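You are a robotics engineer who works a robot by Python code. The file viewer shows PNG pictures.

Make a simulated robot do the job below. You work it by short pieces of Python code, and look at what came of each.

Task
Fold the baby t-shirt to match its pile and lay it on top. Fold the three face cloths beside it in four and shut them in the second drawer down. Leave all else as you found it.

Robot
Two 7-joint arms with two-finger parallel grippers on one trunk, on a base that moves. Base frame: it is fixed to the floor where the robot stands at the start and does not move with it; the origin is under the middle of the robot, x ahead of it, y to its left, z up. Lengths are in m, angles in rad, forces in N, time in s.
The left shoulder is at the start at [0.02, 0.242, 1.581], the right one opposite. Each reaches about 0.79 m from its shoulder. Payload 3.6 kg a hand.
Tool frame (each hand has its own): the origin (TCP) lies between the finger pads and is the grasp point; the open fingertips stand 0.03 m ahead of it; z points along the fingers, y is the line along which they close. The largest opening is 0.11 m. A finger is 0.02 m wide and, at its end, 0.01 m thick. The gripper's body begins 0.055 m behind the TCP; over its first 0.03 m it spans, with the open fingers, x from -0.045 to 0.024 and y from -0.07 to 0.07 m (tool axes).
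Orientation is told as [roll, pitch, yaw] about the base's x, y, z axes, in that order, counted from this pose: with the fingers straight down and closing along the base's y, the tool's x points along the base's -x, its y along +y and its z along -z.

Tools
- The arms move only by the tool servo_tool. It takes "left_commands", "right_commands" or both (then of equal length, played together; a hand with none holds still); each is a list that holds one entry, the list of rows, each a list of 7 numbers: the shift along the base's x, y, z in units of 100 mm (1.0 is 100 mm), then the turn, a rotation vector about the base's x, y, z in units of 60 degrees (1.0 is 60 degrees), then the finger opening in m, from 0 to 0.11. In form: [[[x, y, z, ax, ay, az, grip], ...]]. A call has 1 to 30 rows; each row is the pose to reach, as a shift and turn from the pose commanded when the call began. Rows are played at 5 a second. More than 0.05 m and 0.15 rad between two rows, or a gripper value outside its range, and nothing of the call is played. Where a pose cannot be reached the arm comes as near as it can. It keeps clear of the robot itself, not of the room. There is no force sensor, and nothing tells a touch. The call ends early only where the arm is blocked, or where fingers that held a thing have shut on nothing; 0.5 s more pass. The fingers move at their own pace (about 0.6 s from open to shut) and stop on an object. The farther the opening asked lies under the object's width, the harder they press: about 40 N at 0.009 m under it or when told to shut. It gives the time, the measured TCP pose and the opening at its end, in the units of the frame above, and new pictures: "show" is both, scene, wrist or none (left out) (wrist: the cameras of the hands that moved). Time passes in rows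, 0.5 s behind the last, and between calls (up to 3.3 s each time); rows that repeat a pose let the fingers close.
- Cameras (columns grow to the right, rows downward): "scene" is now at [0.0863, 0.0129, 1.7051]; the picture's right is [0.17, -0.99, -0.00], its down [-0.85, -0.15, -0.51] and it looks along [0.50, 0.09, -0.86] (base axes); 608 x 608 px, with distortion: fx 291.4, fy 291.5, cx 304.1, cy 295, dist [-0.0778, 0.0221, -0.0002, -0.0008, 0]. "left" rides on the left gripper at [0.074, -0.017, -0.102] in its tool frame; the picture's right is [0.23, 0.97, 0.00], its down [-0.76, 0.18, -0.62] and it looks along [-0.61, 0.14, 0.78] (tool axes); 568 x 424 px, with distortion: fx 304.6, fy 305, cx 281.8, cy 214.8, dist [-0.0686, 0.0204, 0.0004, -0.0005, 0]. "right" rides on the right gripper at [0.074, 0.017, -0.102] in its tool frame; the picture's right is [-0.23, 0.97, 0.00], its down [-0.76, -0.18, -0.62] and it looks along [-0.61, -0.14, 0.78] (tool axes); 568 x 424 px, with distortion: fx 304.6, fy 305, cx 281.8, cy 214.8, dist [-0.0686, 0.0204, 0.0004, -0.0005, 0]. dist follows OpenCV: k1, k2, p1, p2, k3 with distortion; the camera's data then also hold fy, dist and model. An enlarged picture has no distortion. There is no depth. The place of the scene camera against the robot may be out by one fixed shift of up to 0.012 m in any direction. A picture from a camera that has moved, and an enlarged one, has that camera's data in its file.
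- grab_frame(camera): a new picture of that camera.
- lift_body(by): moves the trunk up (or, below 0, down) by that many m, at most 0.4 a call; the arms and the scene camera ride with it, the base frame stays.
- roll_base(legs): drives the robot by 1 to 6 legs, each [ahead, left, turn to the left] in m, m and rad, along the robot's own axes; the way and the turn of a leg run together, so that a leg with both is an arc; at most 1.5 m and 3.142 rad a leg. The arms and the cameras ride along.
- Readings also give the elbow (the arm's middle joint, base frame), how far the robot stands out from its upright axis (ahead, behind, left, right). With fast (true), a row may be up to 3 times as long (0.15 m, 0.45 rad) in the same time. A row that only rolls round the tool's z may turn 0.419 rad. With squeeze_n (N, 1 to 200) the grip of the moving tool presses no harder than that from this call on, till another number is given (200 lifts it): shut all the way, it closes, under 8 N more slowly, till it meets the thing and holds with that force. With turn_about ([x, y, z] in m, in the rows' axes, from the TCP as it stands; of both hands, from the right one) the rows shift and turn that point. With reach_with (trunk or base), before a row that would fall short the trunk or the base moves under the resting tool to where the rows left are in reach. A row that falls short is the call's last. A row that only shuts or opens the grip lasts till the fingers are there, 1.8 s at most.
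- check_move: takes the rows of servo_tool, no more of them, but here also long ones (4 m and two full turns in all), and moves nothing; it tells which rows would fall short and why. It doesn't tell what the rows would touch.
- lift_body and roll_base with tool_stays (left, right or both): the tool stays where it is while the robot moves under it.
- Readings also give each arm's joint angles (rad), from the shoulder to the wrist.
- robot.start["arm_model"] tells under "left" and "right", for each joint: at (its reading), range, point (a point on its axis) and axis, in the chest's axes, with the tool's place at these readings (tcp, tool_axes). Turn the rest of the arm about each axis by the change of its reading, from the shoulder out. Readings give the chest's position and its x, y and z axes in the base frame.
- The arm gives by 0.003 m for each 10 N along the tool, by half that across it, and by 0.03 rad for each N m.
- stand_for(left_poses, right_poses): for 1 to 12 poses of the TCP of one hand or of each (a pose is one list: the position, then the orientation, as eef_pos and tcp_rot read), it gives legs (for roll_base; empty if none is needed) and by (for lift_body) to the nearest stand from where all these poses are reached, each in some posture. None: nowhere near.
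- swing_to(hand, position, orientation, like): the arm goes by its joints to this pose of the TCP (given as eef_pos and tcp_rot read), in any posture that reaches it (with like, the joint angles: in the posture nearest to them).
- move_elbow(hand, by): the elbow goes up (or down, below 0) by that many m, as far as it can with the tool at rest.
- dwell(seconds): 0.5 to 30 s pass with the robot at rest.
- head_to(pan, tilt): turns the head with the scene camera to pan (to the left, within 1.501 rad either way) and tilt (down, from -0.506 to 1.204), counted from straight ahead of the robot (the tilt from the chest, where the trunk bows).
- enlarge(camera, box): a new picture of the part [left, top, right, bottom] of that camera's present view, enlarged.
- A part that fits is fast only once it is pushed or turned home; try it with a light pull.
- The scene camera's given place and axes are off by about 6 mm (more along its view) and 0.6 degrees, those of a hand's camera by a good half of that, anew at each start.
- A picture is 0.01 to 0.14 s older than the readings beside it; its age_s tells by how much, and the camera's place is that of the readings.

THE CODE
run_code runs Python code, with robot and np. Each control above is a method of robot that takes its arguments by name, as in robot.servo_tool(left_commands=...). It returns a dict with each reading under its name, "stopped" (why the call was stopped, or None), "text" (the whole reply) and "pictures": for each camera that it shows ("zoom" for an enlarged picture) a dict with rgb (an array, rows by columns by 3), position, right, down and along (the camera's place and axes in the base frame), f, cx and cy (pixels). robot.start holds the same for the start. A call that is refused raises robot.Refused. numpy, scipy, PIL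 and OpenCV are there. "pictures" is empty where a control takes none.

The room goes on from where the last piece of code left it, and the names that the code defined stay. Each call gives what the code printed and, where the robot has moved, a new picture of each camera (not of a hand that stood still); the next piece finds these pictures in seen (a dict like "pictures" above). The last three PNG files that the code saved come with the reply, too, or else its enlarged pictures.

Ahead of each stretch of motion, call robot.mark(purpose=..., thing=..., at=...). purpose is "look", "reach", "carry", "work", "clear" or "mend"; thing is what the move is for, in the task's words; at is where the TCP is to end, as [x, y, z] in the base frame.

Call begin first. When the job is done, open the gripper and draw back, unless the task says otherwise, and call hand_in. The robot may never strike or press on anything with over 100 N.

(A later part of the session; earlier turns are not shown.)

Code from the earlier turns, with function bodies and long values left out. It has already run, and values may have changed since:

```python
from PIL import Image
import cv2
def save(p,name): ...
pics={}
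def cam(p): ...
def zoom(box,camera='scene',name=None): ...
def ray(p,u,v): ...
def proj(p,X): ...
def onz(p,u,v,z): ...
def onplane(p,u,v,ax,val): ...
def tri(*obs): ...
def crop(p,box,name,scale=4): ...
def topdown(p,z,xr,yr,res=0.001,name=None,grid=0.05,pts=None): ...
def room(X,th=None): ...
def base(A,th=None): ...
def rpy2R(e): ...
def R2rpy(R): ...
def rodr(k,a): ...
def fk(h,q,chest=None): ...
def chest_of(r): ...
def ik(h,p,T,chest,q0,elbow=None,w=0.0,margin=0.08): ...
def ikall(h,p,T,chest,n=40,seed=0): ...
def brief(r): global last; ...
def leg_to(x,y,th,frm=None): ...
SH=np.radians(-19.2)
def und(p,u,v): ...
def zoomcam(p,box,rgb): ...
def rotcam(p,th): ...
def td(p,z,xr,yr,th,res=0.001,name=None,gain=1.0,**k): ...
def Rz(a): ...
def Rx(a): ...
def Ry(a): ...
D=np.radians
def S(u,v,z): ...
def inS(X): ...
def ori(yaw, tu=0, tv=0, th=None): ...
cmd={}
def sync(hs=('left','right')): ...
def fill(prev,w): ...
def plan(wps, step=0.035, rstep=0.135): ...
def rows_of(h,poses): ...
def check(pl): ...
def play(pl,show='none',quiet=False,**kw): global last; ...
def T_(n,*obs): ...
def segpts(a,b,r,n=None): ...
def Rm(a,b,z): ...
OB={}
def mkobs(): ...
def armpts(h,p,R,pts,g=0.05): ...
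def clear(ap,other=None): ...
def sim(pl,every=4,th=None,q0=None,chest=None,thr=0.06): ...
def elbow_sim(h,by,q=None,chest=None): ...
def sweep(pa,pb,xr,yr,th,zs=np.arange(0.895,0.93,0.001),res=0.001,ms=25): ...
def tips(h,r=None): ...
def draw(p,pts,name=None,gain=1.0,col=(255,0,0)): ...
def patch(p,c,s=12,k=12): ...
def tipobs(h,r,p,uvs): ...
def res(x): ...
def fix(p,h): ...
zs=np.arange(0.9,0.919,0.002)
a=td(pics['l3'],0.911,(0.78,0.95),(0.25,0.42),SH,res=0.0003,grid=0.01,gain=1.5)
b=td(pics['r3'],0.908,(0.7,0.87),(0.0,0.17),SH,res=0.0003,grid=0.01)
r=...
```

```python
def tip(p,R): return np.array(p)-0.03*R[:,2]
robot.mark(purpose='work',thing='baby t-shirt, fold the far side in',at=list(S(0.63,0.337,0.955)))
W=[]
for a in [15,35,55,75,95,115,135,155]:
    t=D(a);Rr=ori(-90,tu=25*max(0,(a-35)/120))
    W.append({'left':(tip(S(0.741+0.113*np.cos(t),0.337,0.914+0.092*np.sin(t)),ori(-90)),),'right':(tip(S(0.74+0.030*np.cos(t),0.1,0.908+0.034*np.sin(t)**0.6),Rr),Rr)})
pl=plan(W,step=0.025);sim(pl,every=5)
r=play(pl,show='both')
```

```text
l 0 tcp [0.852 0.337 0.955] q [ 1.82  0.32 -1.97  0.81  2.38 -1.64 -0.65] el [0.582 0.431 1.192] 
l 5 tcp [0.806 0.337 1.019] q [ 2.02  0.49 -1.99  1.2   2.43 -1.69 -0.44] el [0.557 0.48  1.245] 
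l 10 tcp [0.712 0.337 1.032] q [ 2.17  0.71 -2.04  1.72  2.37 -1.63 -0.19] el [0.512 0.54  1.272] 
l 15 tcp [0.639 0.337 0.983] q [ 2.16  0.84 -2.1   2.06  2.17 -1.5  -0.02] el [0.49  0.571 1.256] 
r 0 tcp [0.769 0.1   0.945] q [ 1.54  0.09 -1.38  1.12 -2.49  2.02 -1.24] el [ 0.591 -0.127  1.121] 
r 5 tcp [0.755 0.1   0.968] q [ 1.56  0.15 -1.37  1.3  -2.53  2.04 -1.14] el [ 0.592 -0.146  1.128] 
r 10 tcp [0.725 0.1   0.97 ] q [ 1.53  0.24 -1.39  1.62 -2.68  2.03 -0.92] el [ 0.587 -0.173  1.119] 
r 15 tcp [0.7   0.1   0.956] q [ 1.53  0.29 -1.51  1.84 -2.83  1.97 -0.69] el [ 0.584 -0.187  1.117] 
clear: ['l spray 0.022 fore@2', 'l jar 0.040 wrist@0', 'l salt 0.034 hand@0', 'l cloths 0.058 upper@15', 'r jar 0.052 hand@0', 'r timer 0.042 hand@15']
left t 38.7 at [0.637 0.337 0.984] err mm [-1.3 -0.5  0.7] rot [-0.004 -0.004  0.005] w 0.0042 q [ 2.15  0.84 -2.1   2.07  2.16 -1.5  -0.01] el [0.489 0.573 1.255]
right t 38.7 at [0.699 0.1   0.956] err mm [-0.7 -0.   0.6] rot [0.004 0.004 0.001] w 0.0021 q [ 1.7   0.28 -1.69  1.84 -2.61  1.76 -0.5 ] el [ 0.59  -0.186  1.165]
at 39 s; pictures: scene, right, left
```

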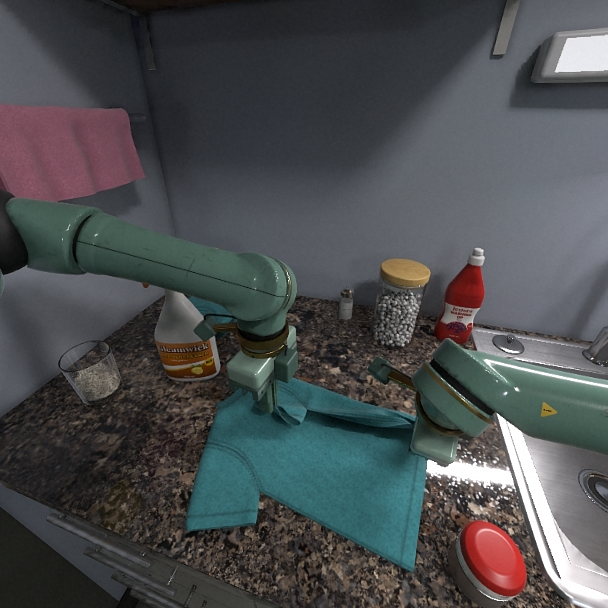

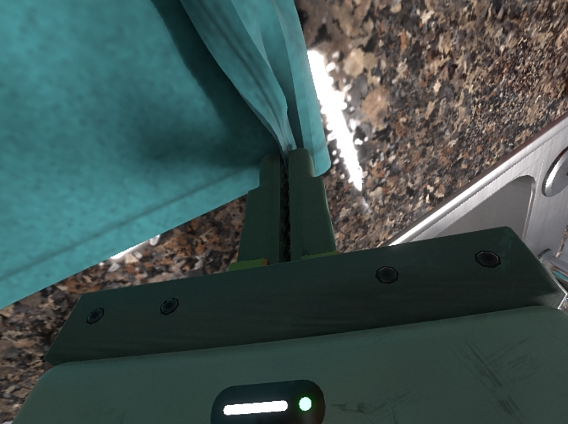

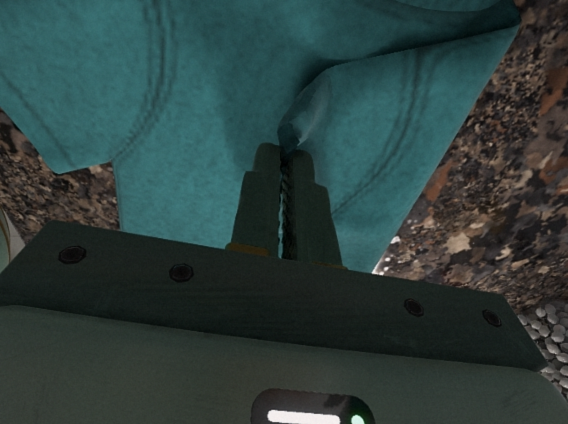

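```python
zoom([190,330,470,590],name='z15')
a=td(fix(seen['left'],'left'),0.917,(0.5,0.85),(0.15,0.5),SH,res=0.0006,grid=0.025,gain=1.3);b=td(fix(seen['right'],'right'),0.912,(0.5,0.85),(0.0,0.35),SH,res=0.0006,grid=0.025)
Image.fromarray(np.hstack([a[:580],b[:580]])).save('b.png')
td(pics['z15'],0.915,(0.4,0.92),(0.0,0.6),SH,res=0.0007,name='a.png');save(pics['z15'],'c.png')
```

```text
at 39 s; pictures: b.png, a.png, c.png
```

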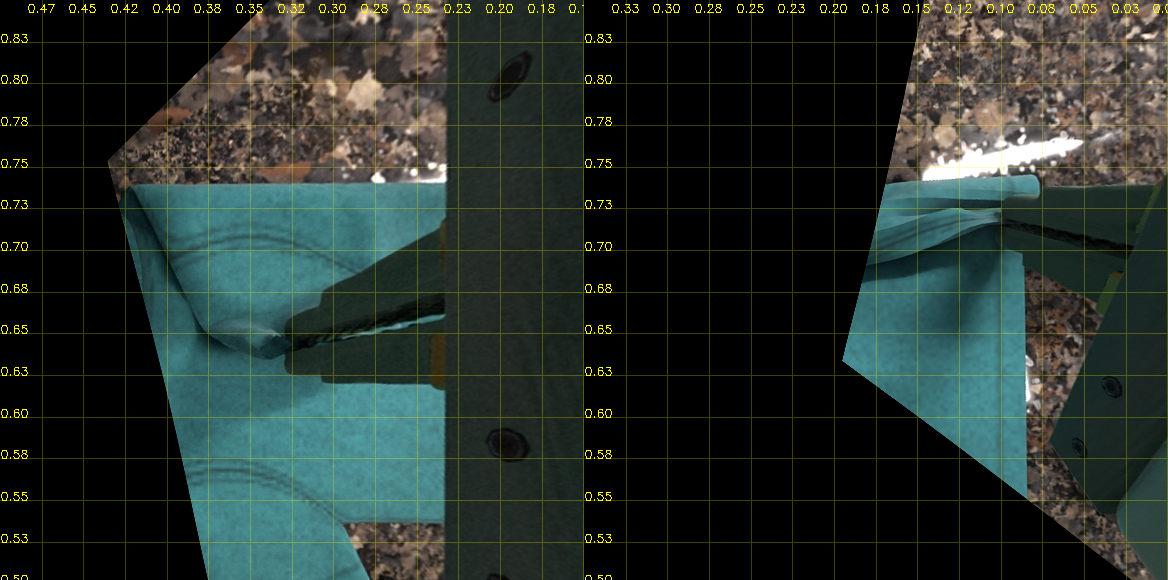

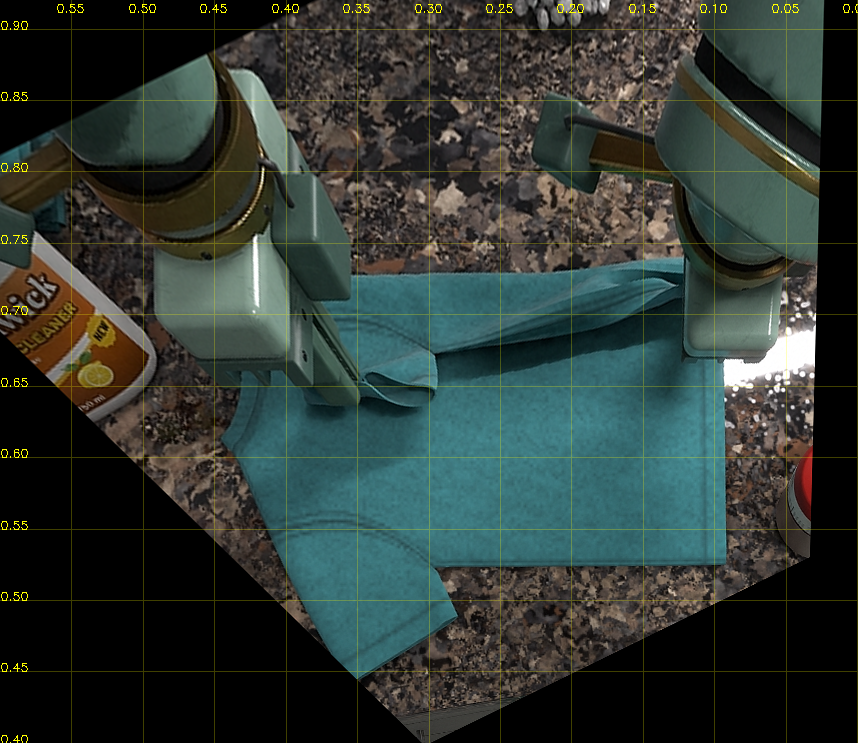

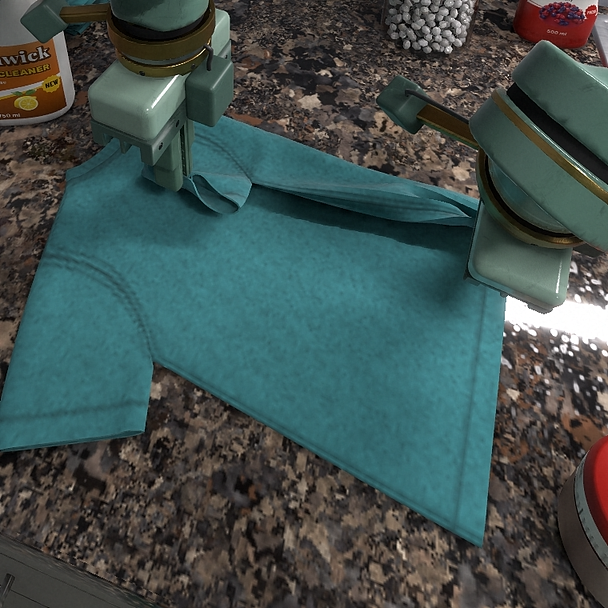

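```python
Rr=ori(-90,tu=25)
W=[{'left':(tip(S(0.631,0.337,0.928),ori(-90)),),'right':(tip(S(0.703,0.1,0.921),Rr),Rr),'n':2}]
r=play(plan(W,step=0.02),quiet=True)
robot.mark(purpose='clear',thing='baby t-shirt',at=list(S(0.58,0.337,1.01)))
W=[{'left':(tip(S(0.620,0.337,0.928),ori(-90)),None,0.03),'right':(tip(S(0.692,0.1,0.927),Rr),Rr,0.03),'n':3},
   {'left':(tip(S(0.595,0.337,0.938),ori(-90)),),'right':(tip(S(0.66,0.1,0.934),Rr),Rr),'n':3},
   {'left':(S(0.58,0.325,1.02),None,0.032),'right':(S(0.60,0.1,1.02),ori(-90),0.032)}]
pl=plan(W,step=0.025);sim(pl,every=5)
r=play(pl,show='both')
```

```text
l 0 tcp [0.627 0.337 0.958] q [ 2.1   0.85 -2.11  2.1   2.08 -1.46  0.01] el [0.492 0.575 1.242] 
l 5 tcp [0.595 0.337 0.968] q [ 2.15  0.9  -2.13  2.23  2.08 -1.48  0.09] el [0.478 0.586 1.248] 
l 9 tcp [0.58  0.325 1.02 ] q [ 2.3   0.89 -2.09  2.28  2.26 -1.55  0.15] el [0.468 0.583 1.28 ] 
r 0 tcp [0.687 0.1   0.95 ] q [ 1.74  0.28 -1.75  1.89 -2.59  1.73 -0.41] el [ 0.591 -0.185  1.173] 
r 5 tcp [0.647 0.1   0.961] q [ 1.77  0.28 -1.75  2.03 -2.6   1.81 -0.33] el [ 0.591 -0.184  1.183] 
r 9 tcp [0.6  0.1  1.02] q [ 1.81  0.29 -1.54  1.92 -2.12  1.95 -0.57] el [ 0.589 -0.189  1.2  ] 
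clear: ['l spray 0.044 fore@0', 'l cloths 0.042 upper@6', 'r timer 0.028 hand@4']
left t 42.7 at [0.579 0.325 1.02 ] err mm [-1.1 -0.3  0.1] rot [-0.004 -0.003  0.005] w 0.0301 q [ 2.3   0.9  -2.08  2.29  2.26 -1.56  0.16] el [0.467 0.584 1.278]
right t 42.7 at [0.6   0.1   1.021] err mm [-0.2  0.2  1.1] rot [0.003 0.002 0.001] w 0.0331 q [ 1.81  0.3  -1.54  1.92 -2.1   1.94 -0.57] el [ 0.588 -0.19   1.202]
at 43 s; pictures: scene, right, left
```

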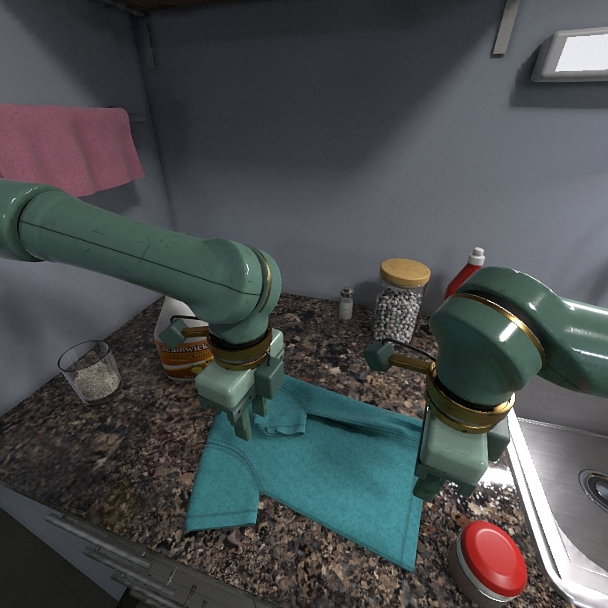

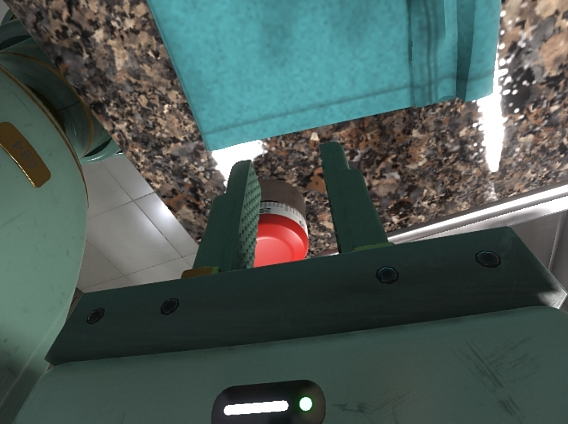

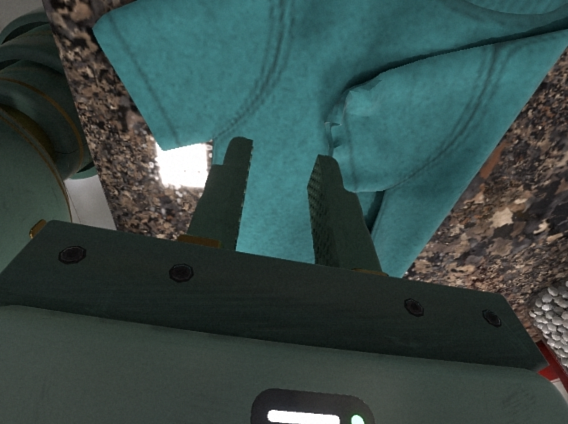

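```python
robot.mark(purpose='reach',thing='baby t-shirt, near sleeve and hem corner',at=list(S(0.475,0.337,0.942)))
r=robot.lift_body(by=0.24,tool_stays='both');brief(r)
r=robot.head_to(pan=0.3,tilt=1.0);last=r
zoom([170,150,470,450],name='z16')
td(pics['z16'],0.915,(0.4,0.85),(0.0,0.55),SH,res=0.0007,name='a.png');save(pics['z16'],'c.png')
```

```text
t 46.8 stopped None
  left [0.6541, 0.1161, 1.0198] [0.002, -0.004, -1.901] w 0.0301 q [1.545, 0.686, -2.215, 1.864, 1.6, -1.103, 0.003] el [0.6339, 0.3468, 1.385]
  right [0.5993, -0.1027, 1.0198] [-0.003, 0.002, -1.905] w 0.0331 q [1.248, 0.208, -1.792, 1.508, -2.339, 1.51, -0.62] el [0.442, -0.327, 1.3039]
    trunk travel left (down, up): [-0.53, 0.233]
    robot x, y, heading: [0.2316, 0.039, -0.329]
    stands out: [0.46, 0.31, 0.5, 0.34]
    chest position: [0.238, 0.0367, 1.4145]
    chest axes: [[0.9463, -0.3227, -0.0203], [0.3228, 0.9465, -0.0002], [0.0193, -0.0064, 0.9998]]
    head pan, tilt: [0.449, 0.55]
at 48 s; pictures: scene, a.png, c.png
```

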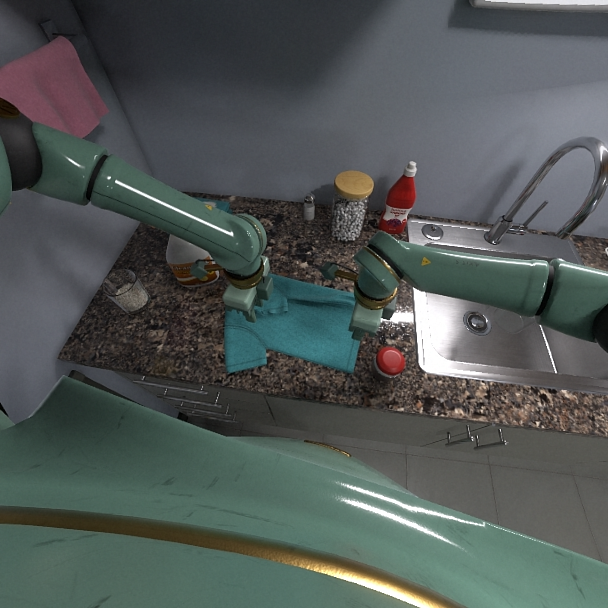

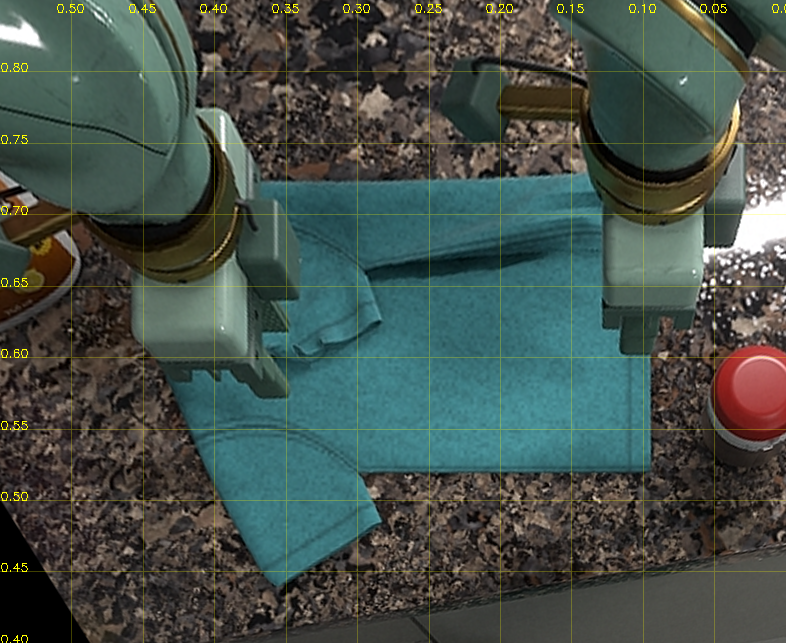

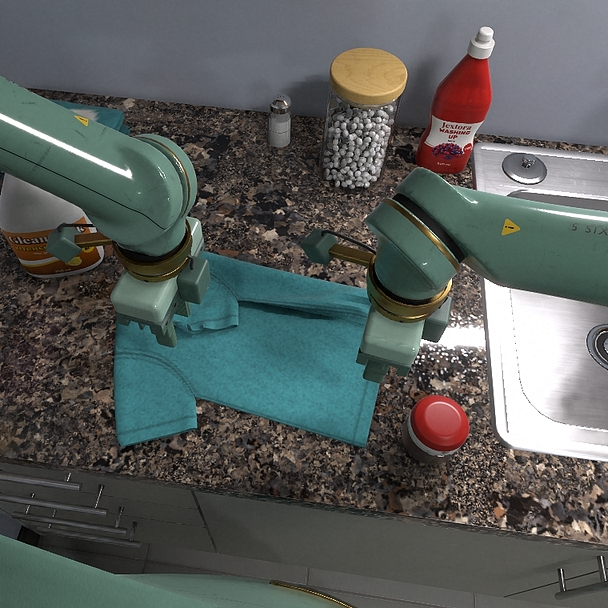

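```python
sync();cmd['left']=(cmd['left'][0],cmd['left'][1],0.03);cmd['right']=(cmd['right'][0],cmd['right'][1],0.033)
W=[{'left':(S(0.50,0.335,1.0),ori(-90),0.034),'right':(S(0.56,0.1,0.995),ori(-90),0.033)},{'left':(S(0.472,0.337,0.968),),'right':(S(0.548,0.1,0.965),),'n':2}]
pl=plan(W,step=0.03);sim(pl,every=3)
r=play(pl,show='both')
pics['l4']=fix(r['pictures']['left'],'left');pics['r4']=fix(r['pictures']['right'],'right')
a=td(pics['l4'],0.915,(0.42,0.59),(0.25,0.42),SH,res=0.0003,grid=0.01,gain=1.3);b=td(pics['r4'],0.911,(0.48,0.65),(0.0,0.17),SH,res=0.0003,grid=0.01)
Image.fromarray(np.hstack([a[:560],b[:560]])).save('b.png')
```

```text
l 0 tcp [0.553 0.328 1.014] q [ 1.53  0.72 -2.24  1.95  1.51 -1.1   0.09] el [0.478 0.544 1.381] 
l 3 tcp [0.486 0.336 0.984] q [ 1.43  0.78 -2.3   2.09  1.25 -1.11  0.29] el [0.461 0.559 1.357] 
l 4 tcp [0.472 0.337 0.968] q [ 1.37  0.77 -2.31  2.09  1.17 -1.1   0.33] el [0.458 0.559 1.344] 
r 0 tcp [0.587 0.1   1.012] q [ 1.23  0.21 -1.8   1.54 -2.37  1.5  -0.58] el [ 0.522 -0.166  1.298] 
r 3 tcp [0.554 0.1   0.98 ] q [ 1.16  0.21 -1.85  1.58 -2.45  1.47 -0.48] el [ 0.512 -0.166  1.276] 
r 4 tcp [0.548 0.1   0.965] q [ 1.12  0.21 -1.86  1.56 -2.47  1.44 -0.47] el [ 0.508 -0.164  1.267] 
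clear: ['r timer 0.034 fing@4']
left t 49.5 at [0.472 0.338 0.969] err mm [-0.4  0.6  0.5] rot [ 0.003  0.001 -0.002] w 0.0331 q [ 1.26  0.82 -2.18  2.08  1.19 -1.19  0.29] el [0.441 0.568 1.329]
right t 49.5 at [0.547 0.1   0.965] err mm [-0.6 -0.1  0.3] rot [-0.005  0.002  0.002] w 0.0331 q [ 1.12  0.2  -1.86  1.55 -2.47  1.44 -0.47] el [ 0.507 -0.162  1.27 ]
at 49 s; pictures: scene, right, left, b.png
```

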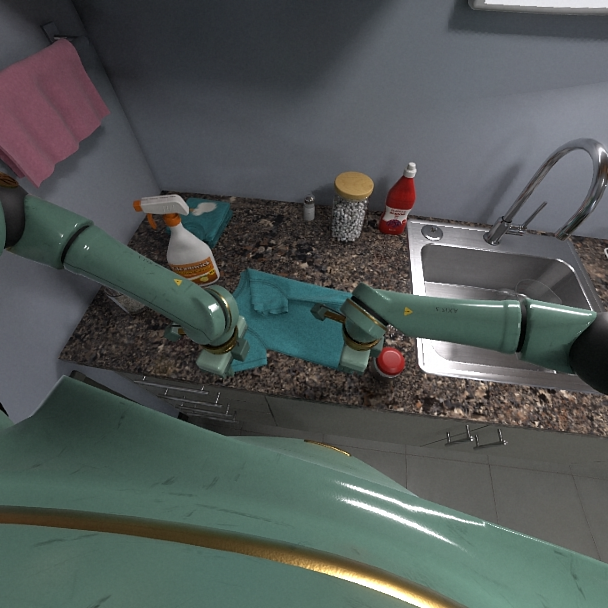

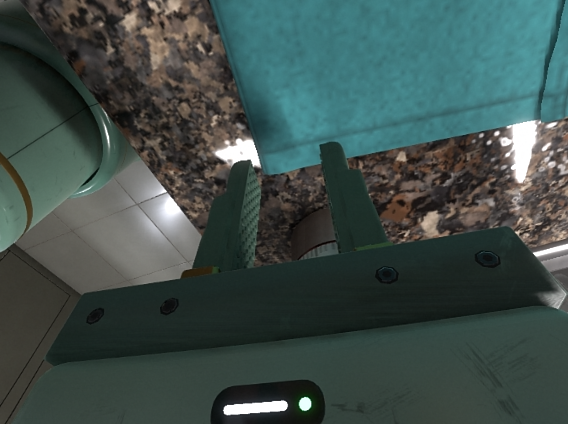

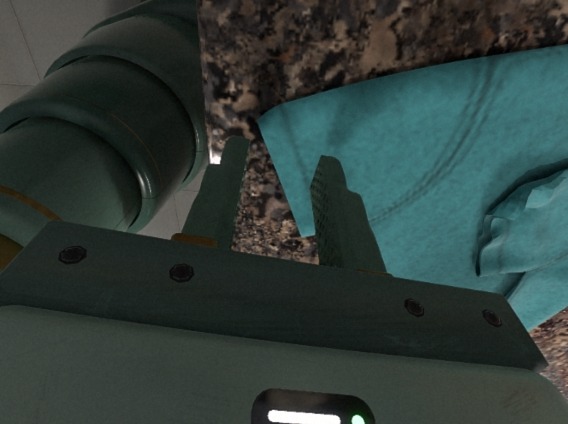

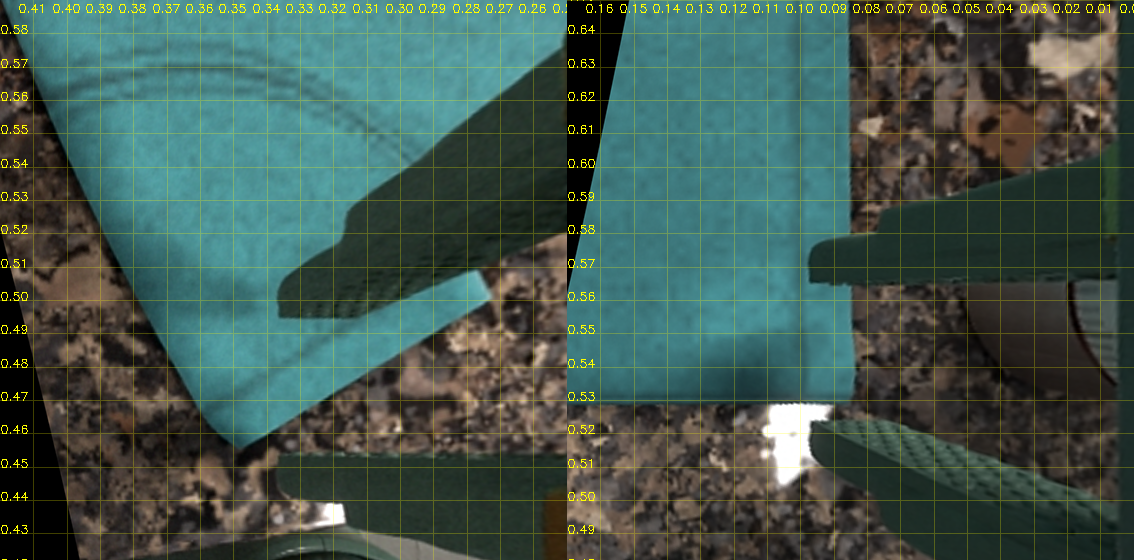

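```python
r=play(plan([{'left':(S(0.471,0.337,0.95),None,0.029),'right':(S(0.541,0.1,0.944),None,0.027),'n':1},{'left':(S(0.471,0.337,0.942),),'right':(S(0.541,0.1,0.936),),'n':2}]),show='wrist')
```

```text
left t 50.4 at [0.471 0.337 0.944] err mm [ 0.  -0.2  2.2] rot [ 0.004 -0.004 -0.001] w 0.0293 q [ 1.2   0.79 -2.18  2.    1.14 -1.14  0.27] el [0.441 0.561 1.314]
right t 50.4 at [0.541 0.1   0.939] err mm [-0.4 -0.1  3.2] rot [-0.005 -0.     0.002] w 0.027 q [ 1.07  0.18 -1.88  1.49 -2.49  1.39 -0.46] el [ 0.499 -0.157  1.255]
at 50 s; pictures: scene, right, left
```

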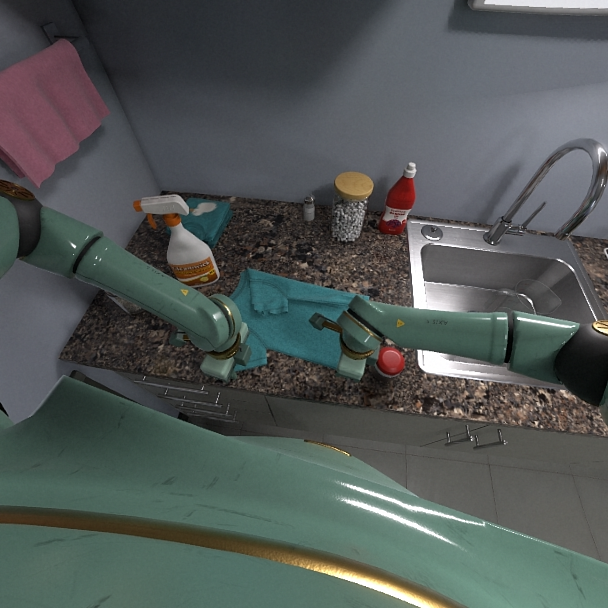

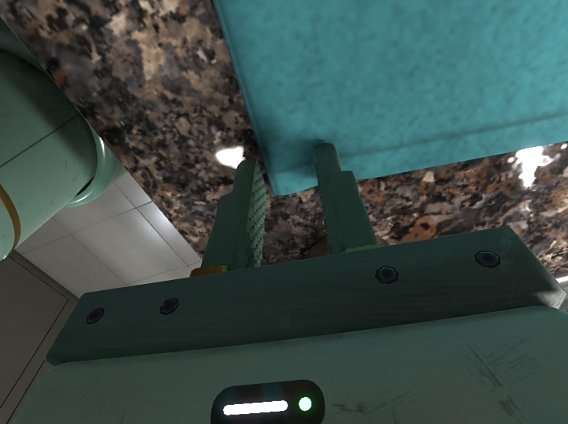

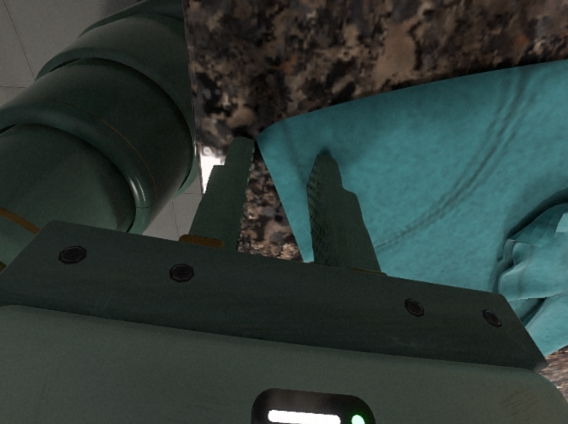

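```python
r=play(plan([{'left':(S(0.4835,0.337,0.942),None,0.004),'right':(S(0.5525,0.1,0.9365),None,0.004),'n':5},{'left':(S(0.4845,0.337,0.942),None,0.0),'right':(S(0.5535,0.1,0.9365),None,0.0),'n':2}]))
if min(r['left_gripper_width'],r['right_gripper_width'])>0.0012:
    robot.mark(purpose='work',thing='baby t-shirt, fold the near side in',at=list(S(0.703,0.337,0.96)))
    W=[]
    for a in [15,35,55,75,95,115,135,158]:
        t=D(a);Rr=ori(-90,tu=-12*max(0,(a-35)/123))
        W.append({'left':(tip(S(0.594-0.109*np.cos(t),0.337,0.914+0.092*np.sin(t)),ori(-90)),),'right':(tip(S(0.592-0.038*np.cos(t),0.1,0.908+0.036*np.sin(t)**0.6),Rr),Rr)})
    pl=plan(W,step=0.025);sim(pl,every=5)
    r=play(pl,show='both')
    zoom([170,150,470,450],name='z16')
    td(pics['z16'],0.915,(0.4,0.85),(0.0,0.55),SH,res=0.0007,name='a.png')
```

```text
left t 52.4 at [0.483 0.336 0.944] err mm [-1.5 -0.9  1.8] rot [-0.004 -0.005 -0.003] w 0.0024 q [ 1.22  0.78 -2.17  1.97  1.17 -1.12  0.23] el [0.444 0.559 1.315]
right t 52.4 at [0.553 0.1   0.939] err mm [-0.9  0.2  2.7] rot [-0.003 -0.009  0.002] w 0.0025 q [ 1.07  0.18 -1.87  1.46 -2.48  1.38 -0.49] el [ 0.501 -0.155  1.256]
l 0 tcp [0.487 0.337 0.955] q [ 1.25  0.79 -2.16  1.99  1.21 -1.14  0.22] el [0.444 0.561 1.323] 
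l 5 tcp [0.531 0.337 1.019] q [ 1.43  0.82 -2.13  2.03  1.47 -1.22  0.12] el [0.453 0.567 1.367] 
l 10 tcp [0.622 0.337 1.032] q [ 1.47  0.7  -2.05  1.7   1.72 -1.21 -0.17] el [0.479 0.538 1.373] 
l 15 tcp [0.695 0.337 0.979] q [ 1.31  0.5  -1.97  1.2   1.84 -1.16 -0.49] el [0.501 0.481 1.328] 
r 0 tcp [0.554 0.1   0.945] q [ 1.08  0.18 -1.87  1.46 -2.46  1.39 -0.5 ] el [ 0.501 -0.156  1.26 ] 
r 5 tcp [0.571 0.1   0.97 ] q [ 1.14  0.18 -1.83  1.45 -2.37  1.43 -0.58] el [ 0.51  -0.157  1.275] 
r 10 tcp [0.605 0.1   0.973] q [ 1.15  0.13 -1.79  1.23 -2.21  1.45 -0.81] el [ 0.513 -0.138  1.279] 
r 15 tcp [0.633 0.1   0.957] q [ 1.12  0.   -1.77  0.88 -2.08  1.49 -1.08] el [ 0.508 -0.1    1.272] 
clear: ['l spray 0.045 hand@12', 'l cloths 0.054 upper@3', 'r timer 0.034 fing@2']
left t 56.1 at [0.695 0.338 0.979] err mm [-0.3  0.5  0. ] rot [ 0.001 -0.004 -0.003] w 0.0024 q [ 1.31  0.51 -1.96  1.22  1.82 -1.17 -0.48] el [0.5   0.485 1.327]
right t 56.1 at [0.633 0.1   0.958] err mm [-0.7 -0.2  0.5] rot [-0.005 -0.002  0.002] w 0.0024 q [ 1.13  0.01 -1.78  0.91 -2.08  1.48 -1.06] el [ 0.51  -0.103  1.273]
at 56 s; pictures: scene, right, left, a.png
```

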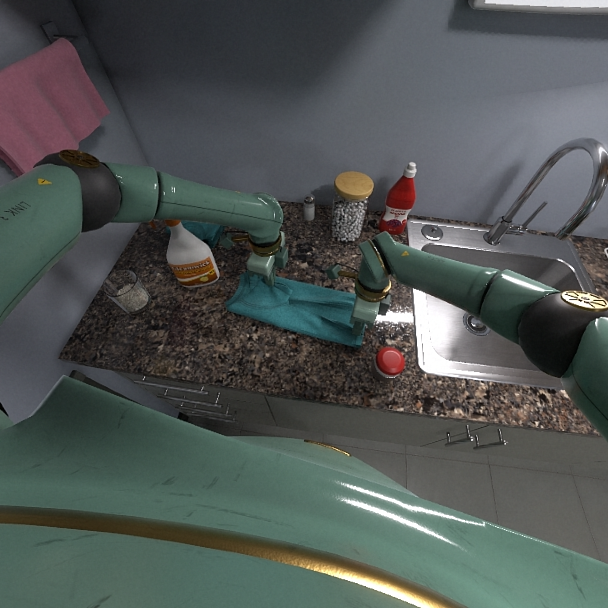

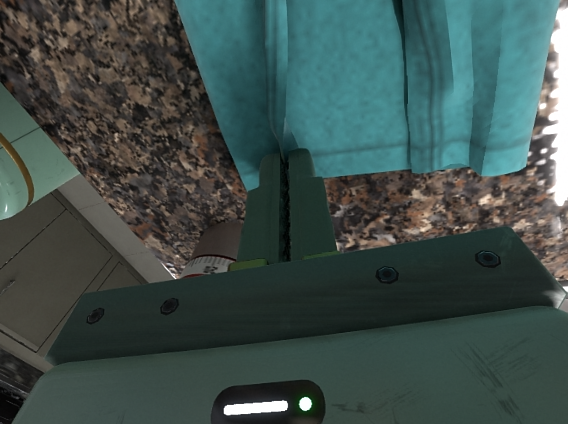

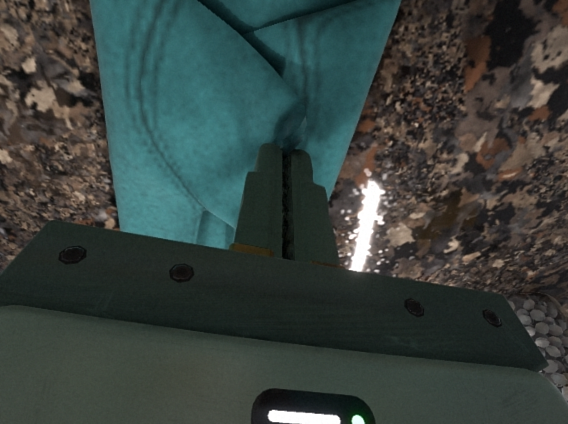

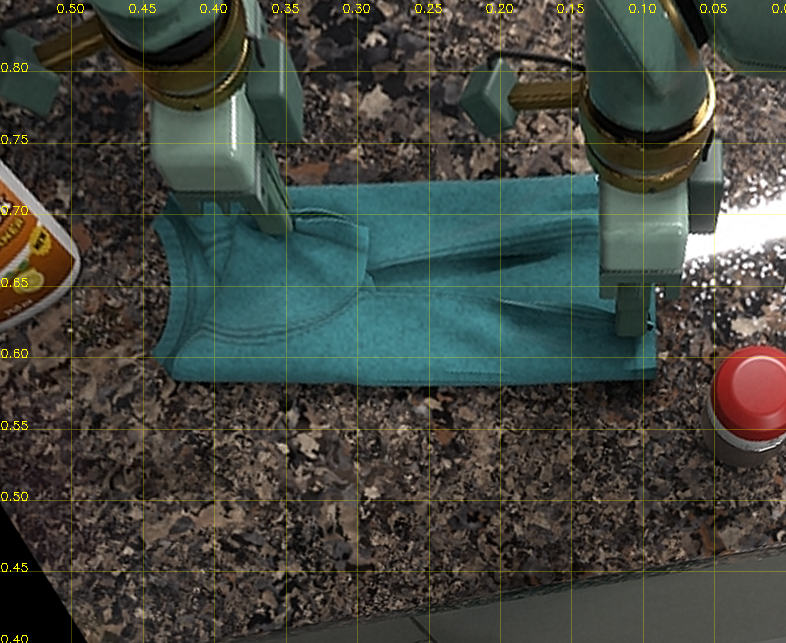

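```python
Rr=ori(-90,tu=-12)
r=play(plan([{'left':(tip(S(0.690,0.337,0.933),ori(-90)),),'right':(tip(S(0.629,0.1,0.921),Rr),Rr),'n':2}],step=0.02),quiet=True)
robot.mark(purpose='clear',thing='baby t-shirt',at=list(S(0.67,0.335,1.04)))
W=[{'left':(tip(S(0.701,0.337,0.934),ori(-90)),None,0.028),'right':(tip(S(0.640,0.1,0.926),Rr),Rr,0.028),'n':3},
   {'left':(tip(S(0.725,0.337,0.947),ori(-90)),),'right':(tip(S(0.668,0.1,0.934),ori(-90,tu=-5)),ori(-90,tu=-5)),'n':2},
   {'left':(S(0.72,0.33,1.0),),'right':(S(0.67,0.1,0.985),ori(-88)),'n':1},
   {'left':(S(0.66,0.335,1.04),ori(0),0.03),'right':(S(0.668,0.098,0.99),ori(0),0.026)}]
pl=plan(W,step=0.025);sim(pl,every=5);check(pl)
```

```text
l 0 tcp [0.694 0.337 0.963] q [ 1.27  0.49 -1.95  1.16  1.81 -1.15 -0.51] el [0.5   0.478 1.316] 
l 5 tcp [0.72 0.33 1.  ] q [ 1.33  0.45 -1.92  1.11  1.9  -1.24 -0.53] el [0.51  0.469 1.333] 
l 10 tcp [0.695 0.332 1.017] q [ 1.42  0.53 -2.02  1.32  1.89 -1.2   0.23] el [0.506 0.491 1.358] 
l 15 tcp [0.67  0.334 1.033] q [ 1.52  0.58 -2.12  1.49  1.87 -1.15  0.97] el [0.502 0.507 1.383] 
l 17 tcp [0.66  0.335 1.04 ] q [ 1.56  0.6  -2.16  1.55  1.86 -1.14  1.27] el [0.5   0.512 1.394] 
r 0 tcp [0.639 0.1   0.952] q [ 1.12 -0.02 -1.78  0.83 -2.06  1.48 -1.11] el [ 0.508 -0.093  1.27 ] 
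r 5 tcp [0.67  0.1   0.985] q [ 1.2   0.06 -1.8   1.05 -2.19  1.38 -0.92] el [ 0.521 -0.118  1.293] 
r 10 tcp [0.669 0.099 0.987] q [ 1.25  0.06 -1.87  1.06 -2.11  1.34 -1.52] el [ 0.525 -0.118  1.304] 
r 15 tcp [0.668 0.098 0.989] q [ 1.29  0.06 -1.94  1.08 -2.03  1.29 -2.14] el [ 0.529 -0.117  1.314] 
r 17 tcp [0.668 0.098 0.99 ] q [ 1.3   0.05 -1.96  1.08 -2.01  1.27 -2.38] el [ 0.53  -0.117  1.317] 
clear: ['l spray 0.047 hand@0', 'r timer 0.052 fing@2']
check: every row is in reach
at 61 s; pictures: scene, right, left
```

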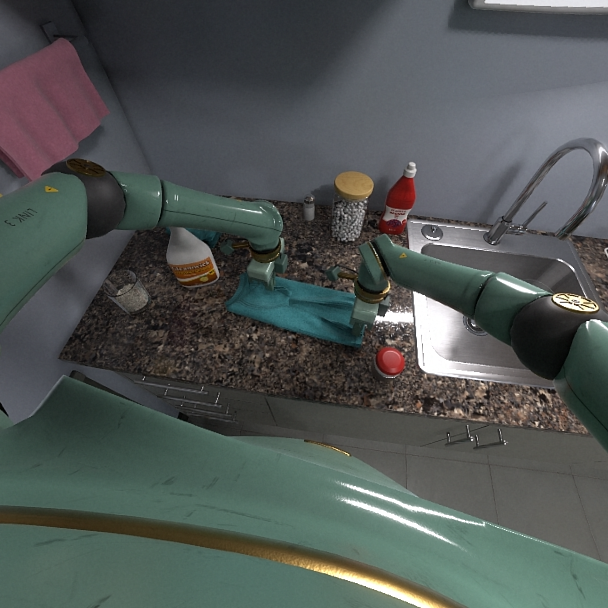

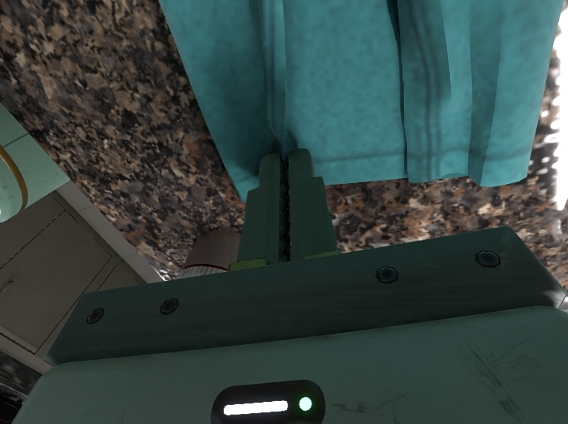

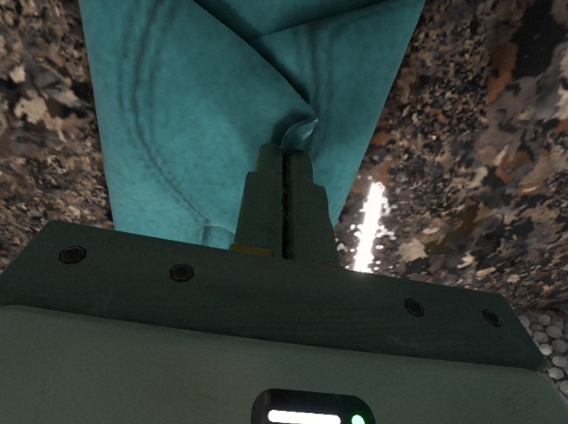

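```python
r=play(pl,show='both')
zoom([170,180,420,430],name='z16')
td(pics['z16'],0.915,(0.5,0.85),(0.0,0.55),SH,res=0.0007,name='a.png')
pics['l5']=fix(r['pictures']['left'],'left');pics['r5']=fix(r['pictures']['right'],'right')
a=td(pics['l5'],0.917,(0.55,0.8),(0.25,0.53),SH,res=0.0005,grid=0.02,gain=1.3);b=td(pics['r5'],0.912,(0.55,0.8),(-0.03,0.25),SH,res=0.0005,grid=0.02)
Image.fromarray(np.hstack([a[:495],b[:495]])).save('b.png')
```

```text
left t 64.7 at [0.66  0.335 1.04 ] err mm [-0.   0.2 -0.1] rot [-0.003 -0.002  0.004] w 0.0283 q [ 1.57  0.6  -2.17  1.56  1.86 -1.12  1.27] el [0.499 0.513 1.396]
right t 64.7 at [0.668 0.098 0.99 ] err mm [ 0.1 -0.4 -0.3] rot [ 0.005 -0.006  0.002] w 0.0253 q [ 1.3   0.06 -1.95  1.09 -2.02  1.27 -2.38] el [ 0.53  -0.119  1.317]
at 65 s; pictures: scene, right, left, a.png, b.png
```

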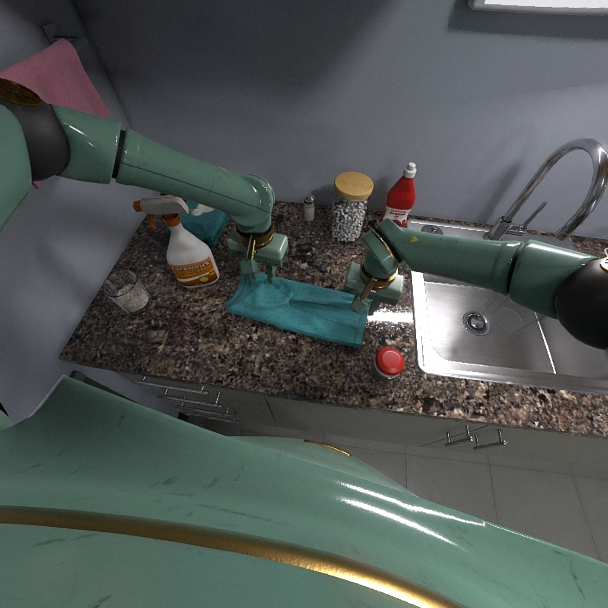

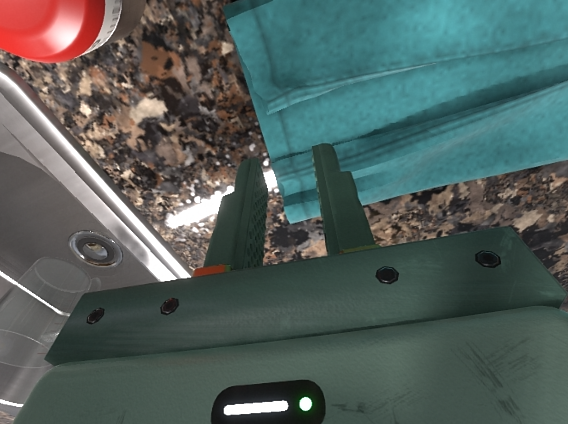

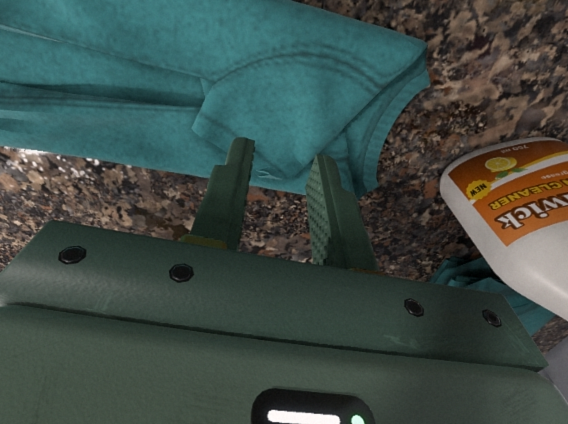

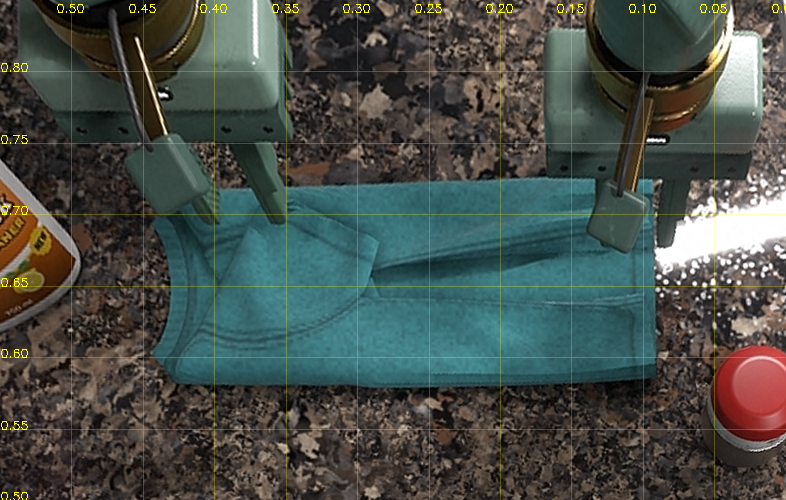

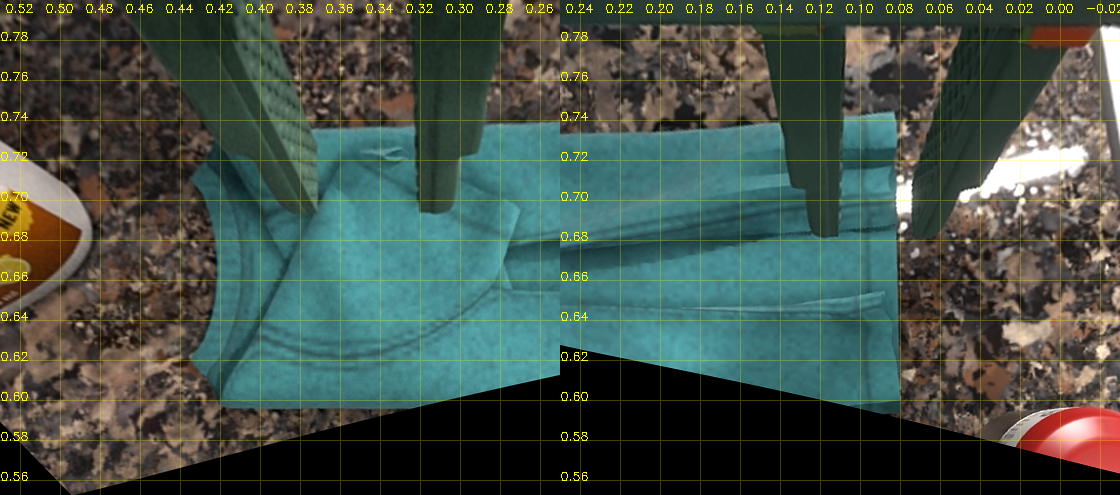

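```python
def overlay(p,name,hs=('left','right'),obs=('spray',),off=np.zeros(3)):
    im=p['rgb'].copy()
    L=[]
    for h in hs:
        pp,R,pts,_=fk(h,last[h+'_joint angles'],chest_of(last))
        L+=[(A,(255,0,0)) for A in armpts(h,pp,R,pts,last[h+'_gripper_width']).values()]
    L+=[(OB[o],(0,0,255)) for o in obs]
    for A,c in L:
        m=np.zeros(im.shape[:2],np.uint8)
        for x in A:
            d=(x[:3]-p['position'])@p['along']
            if d>0.1:
                u,v=proj(p,x[:3]+off)[0];cv2.circle(m,(int(u),int(v)),int(x[3]/d*p['f']),255,-1)
        cs,_=cv2.findContours(m,cv2.RETR_EXTERNAL,cv2.CHAIN_APPROX_NONE);cv2.drawContours(im,cs,-1,c,1)
    Image.fromarray(im).save(name)
z=zoom([90,110,330,350]);overlay(z,'a.png',hs=('left',))
W=[{'left':(S(0.667,0.39,0.98),ori(0),0.028)},{'left':(S(0.667,0.408,0.942),)},{'left':(S(0.667,0.394,0.942),)},{'left':(S(0.667,0.35,1.03),)}]
sim(plan(W,step=0.02),every=2);
```

```text
l 0 tcp [0.661 0.346 1.028] q [ 1.54  0.61 -2.17  1.52  1.85 -1.11  1.23] el [0.498 0.515 1.387] 
l 2 tcp [0.664 0.368 1.004] q [ 1.48  0.63 -2.16  1.45  1.84 -1.06  1.14] el [0.493 0.519 1.372] 
l 4 tcp [0.667 0.39  0.98 ] q [ 1.41  0.64 -2.15  1.36  1.83 -1.02  1.04] el [0.488 0.522 1.355] 
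l 6 tcp [0.667 0.402 0.955] q [ 1.35  0.62 -2.14  1.27  1.83 -0.97  0.96] el [0.485 0.518 1.338] 
l 8 tcp [0.667 0.394 0.942] q [ 1.31  0.59 -2.14  1.23  1.82 -0.96  0.96] el [0.488 0.509 1.329] 
l 10 tcp [0.667 0.376 0.977] q [ 1.41  0.6  -2.15  1.36  1.83 -1.02  1.07] el [0.493 0.513 1.353] 
l 12 tcp [0.667 0.359 1.012] q [ 1.49  0.61 -2.16  1.46  1.85 -1.08  1.16] el [0.496 0.515 1.376] 
l 13 tcp [0.667 0.35  1.03 ] q [ 1.54  0.61 -2.16  1.5   1.87 -1.11  1.2 ] el [0.498 0.515 1.387] 
clear: ['l spray 0.004 hand@7']
at 65 s; pictures: a.png
```

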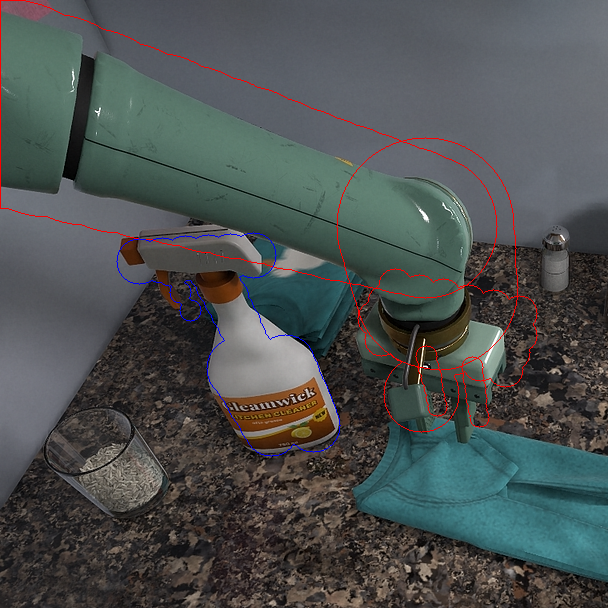

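```python
def armpts(h,p,R,pts,g=0.05):
    s=1 if h=='left' else -1
    out={'upper':segpts(pts[1],pts[3],0.055),'fore':segpts(pts[3],pts[5],0.039),'wrist':np.vstack([segpts(pts[5],pts[6],0.05),segpts(pts[6],p-R[:,2]*0.12,0.04)])}
    hl=max(0.057,g/2+0.016)-0.012
    loc=[[x,y,z,0.012] for x in (-0.033,-0.01,0.012) for y in np.linspace(-hl,hl,7) for z in (-0.067,-0.095)]
    loc+=[[0.08,-0.017*s,-0.108,0.022],[0.055,-0.01*s,-0.13,0.012]]
    loc=np.array(loc);out['hand']=np.c_[loc[:,:3]@R.T+p,loc[:,3]]
    loc=np.array([[0,y*(g/2+0.007),z,0.01] for y in (-1,1) for z in np.linspace(-0.05,0.02,6)]);out['fing']=np.c_[loc[:,:3]@R.T+p,loc[:,3]]
    return out
cmd['left']=(cmd['left'][0],cmd['left'][1],0.028)
robot.mark(purpose='reach',thing='baby t-shirt, collar',at=list(S(0.667,0.408,0.942)))
W=[{'left':(S(0.667,0.385,0.975),ori(0),0.028),'right':(S(0.645,0.02,1.04),None,0.04)},{'left':(S(0.667,0.408,0.958),),'right':(S(0.63,-0.04,1.05),None,0.05),'n':3}]
pl=plan(W,step=0.025);sim(pl,every=0)
r=play(pl,show='both')
pics['l6']=fix(r['pictures']['left'],'left')
td(pics['l6'],0.916,(0.59,0.74),(0.34,0.52),SH,res=0.0003,grid=0.01,gain=1.3,name='b.png');zoom([90,110,330,350]);
```

```text
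l 6 tcp [0.667 0.408 0.958] q [ 1.35  0.64 -2.14  1.28  1.83 -0.98  0.95] el [0.483 0.522 1.34 ] 
r 6 tcp [ 0.63 -0.04  1.05] q [ 1.49  0.54 -2.01  1.68 -2.09  1.29 -2.3 ] el [ 0.512 -0.266  1.377] 
clear: ['l spray 0.017 hand@6']
left t 66.6 at [0.667 0.407 0.958] err mm [-0.3 -0.7  0.2] rot [-0.001  0.003  0.   ] w 0.0283 q [ 1.34  0.64 -2.12  1.28  1.83 -0.99  0.96] el [0.482 0.523 1.339]
right t 66.6 at [ 0.629 -0.041  1.051] err mm [-0.8 -0.8  0.6] rot [ 0.004 -0.001  0.005] w 0.0504 q [ 1.5   0.55 -2.02  1.69 -2.08  1.27 -2.3 ] el [ 0.511 -0.268  1.379]
at 67 s; pictures: scene, right, left, b.png
```

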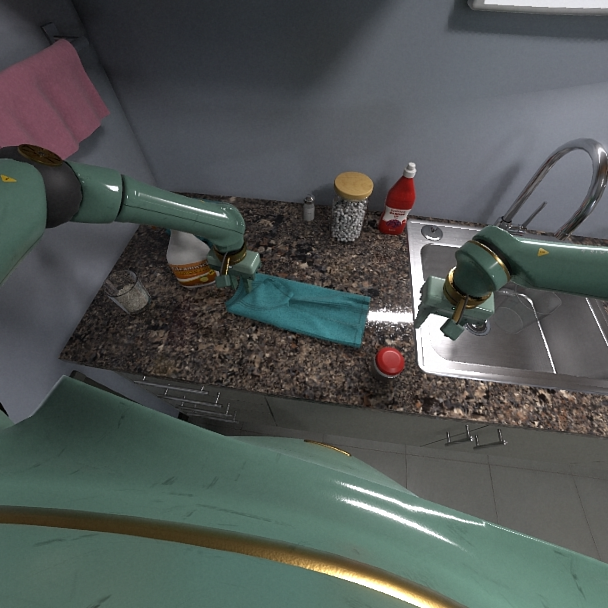

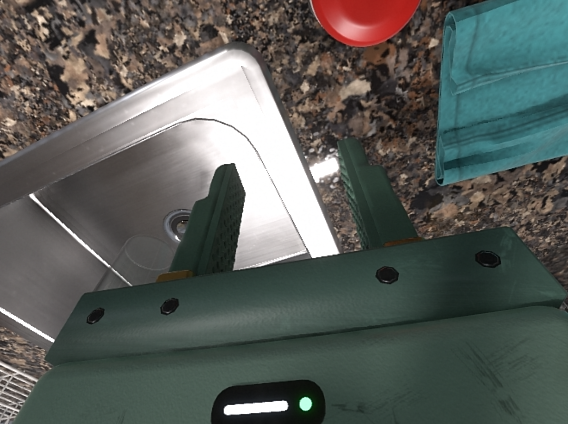

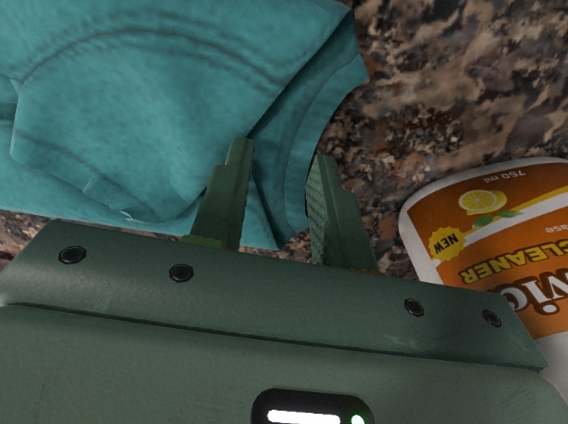

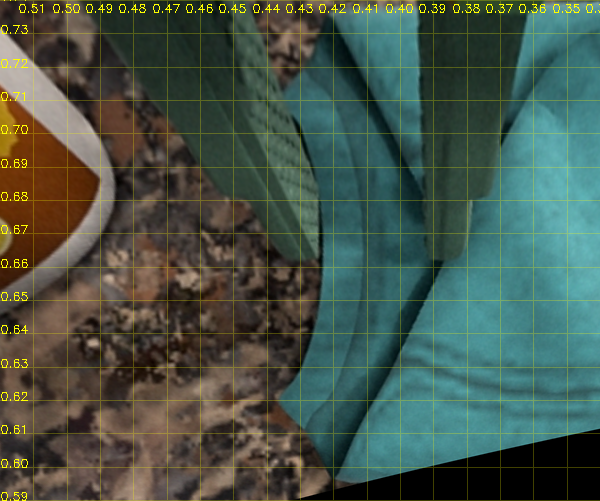

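```python
r=play(plan([{'left':(S(0.668,0.413,0.95),None,0.022),'n':2},{'left':(S(0.668,0.413,0.9415),),'n':2}]),show='wrist')
dz=r['left_eef_pos'][2]-cmd['left'][0][2]
if 0.0008<dz<0.0055:
    r=play(plan([{'left':(S(0.668,0.404,0.9415),None,0.005),'n':4},{'left':(S(0.668,0.403,0.9415),None,0.0),'n':2}]),show='wrist')
```

```text
left t 67.7 at [0.669 0.413 0.945] err mm [0.9 0.  3.1] rot [-0.005  0.002  0.   ] w 0.0221 q [ 1.3   0.63 -2.1   1.22  1.83 -0.97  0.9 ] el [0.481 0.519 1.328]
left t 69.4 at [0.669 0.404 0.944] err mm [1.3 0.5 2.8] rot [ 0.     0.    -0.001] w 0.0019 q [ 1.3   0.61 -2.1   1.22  1.82 -0.98  0.93] el [0.483 0.515 1.327]
at 69 s; pictures: scene, left
```

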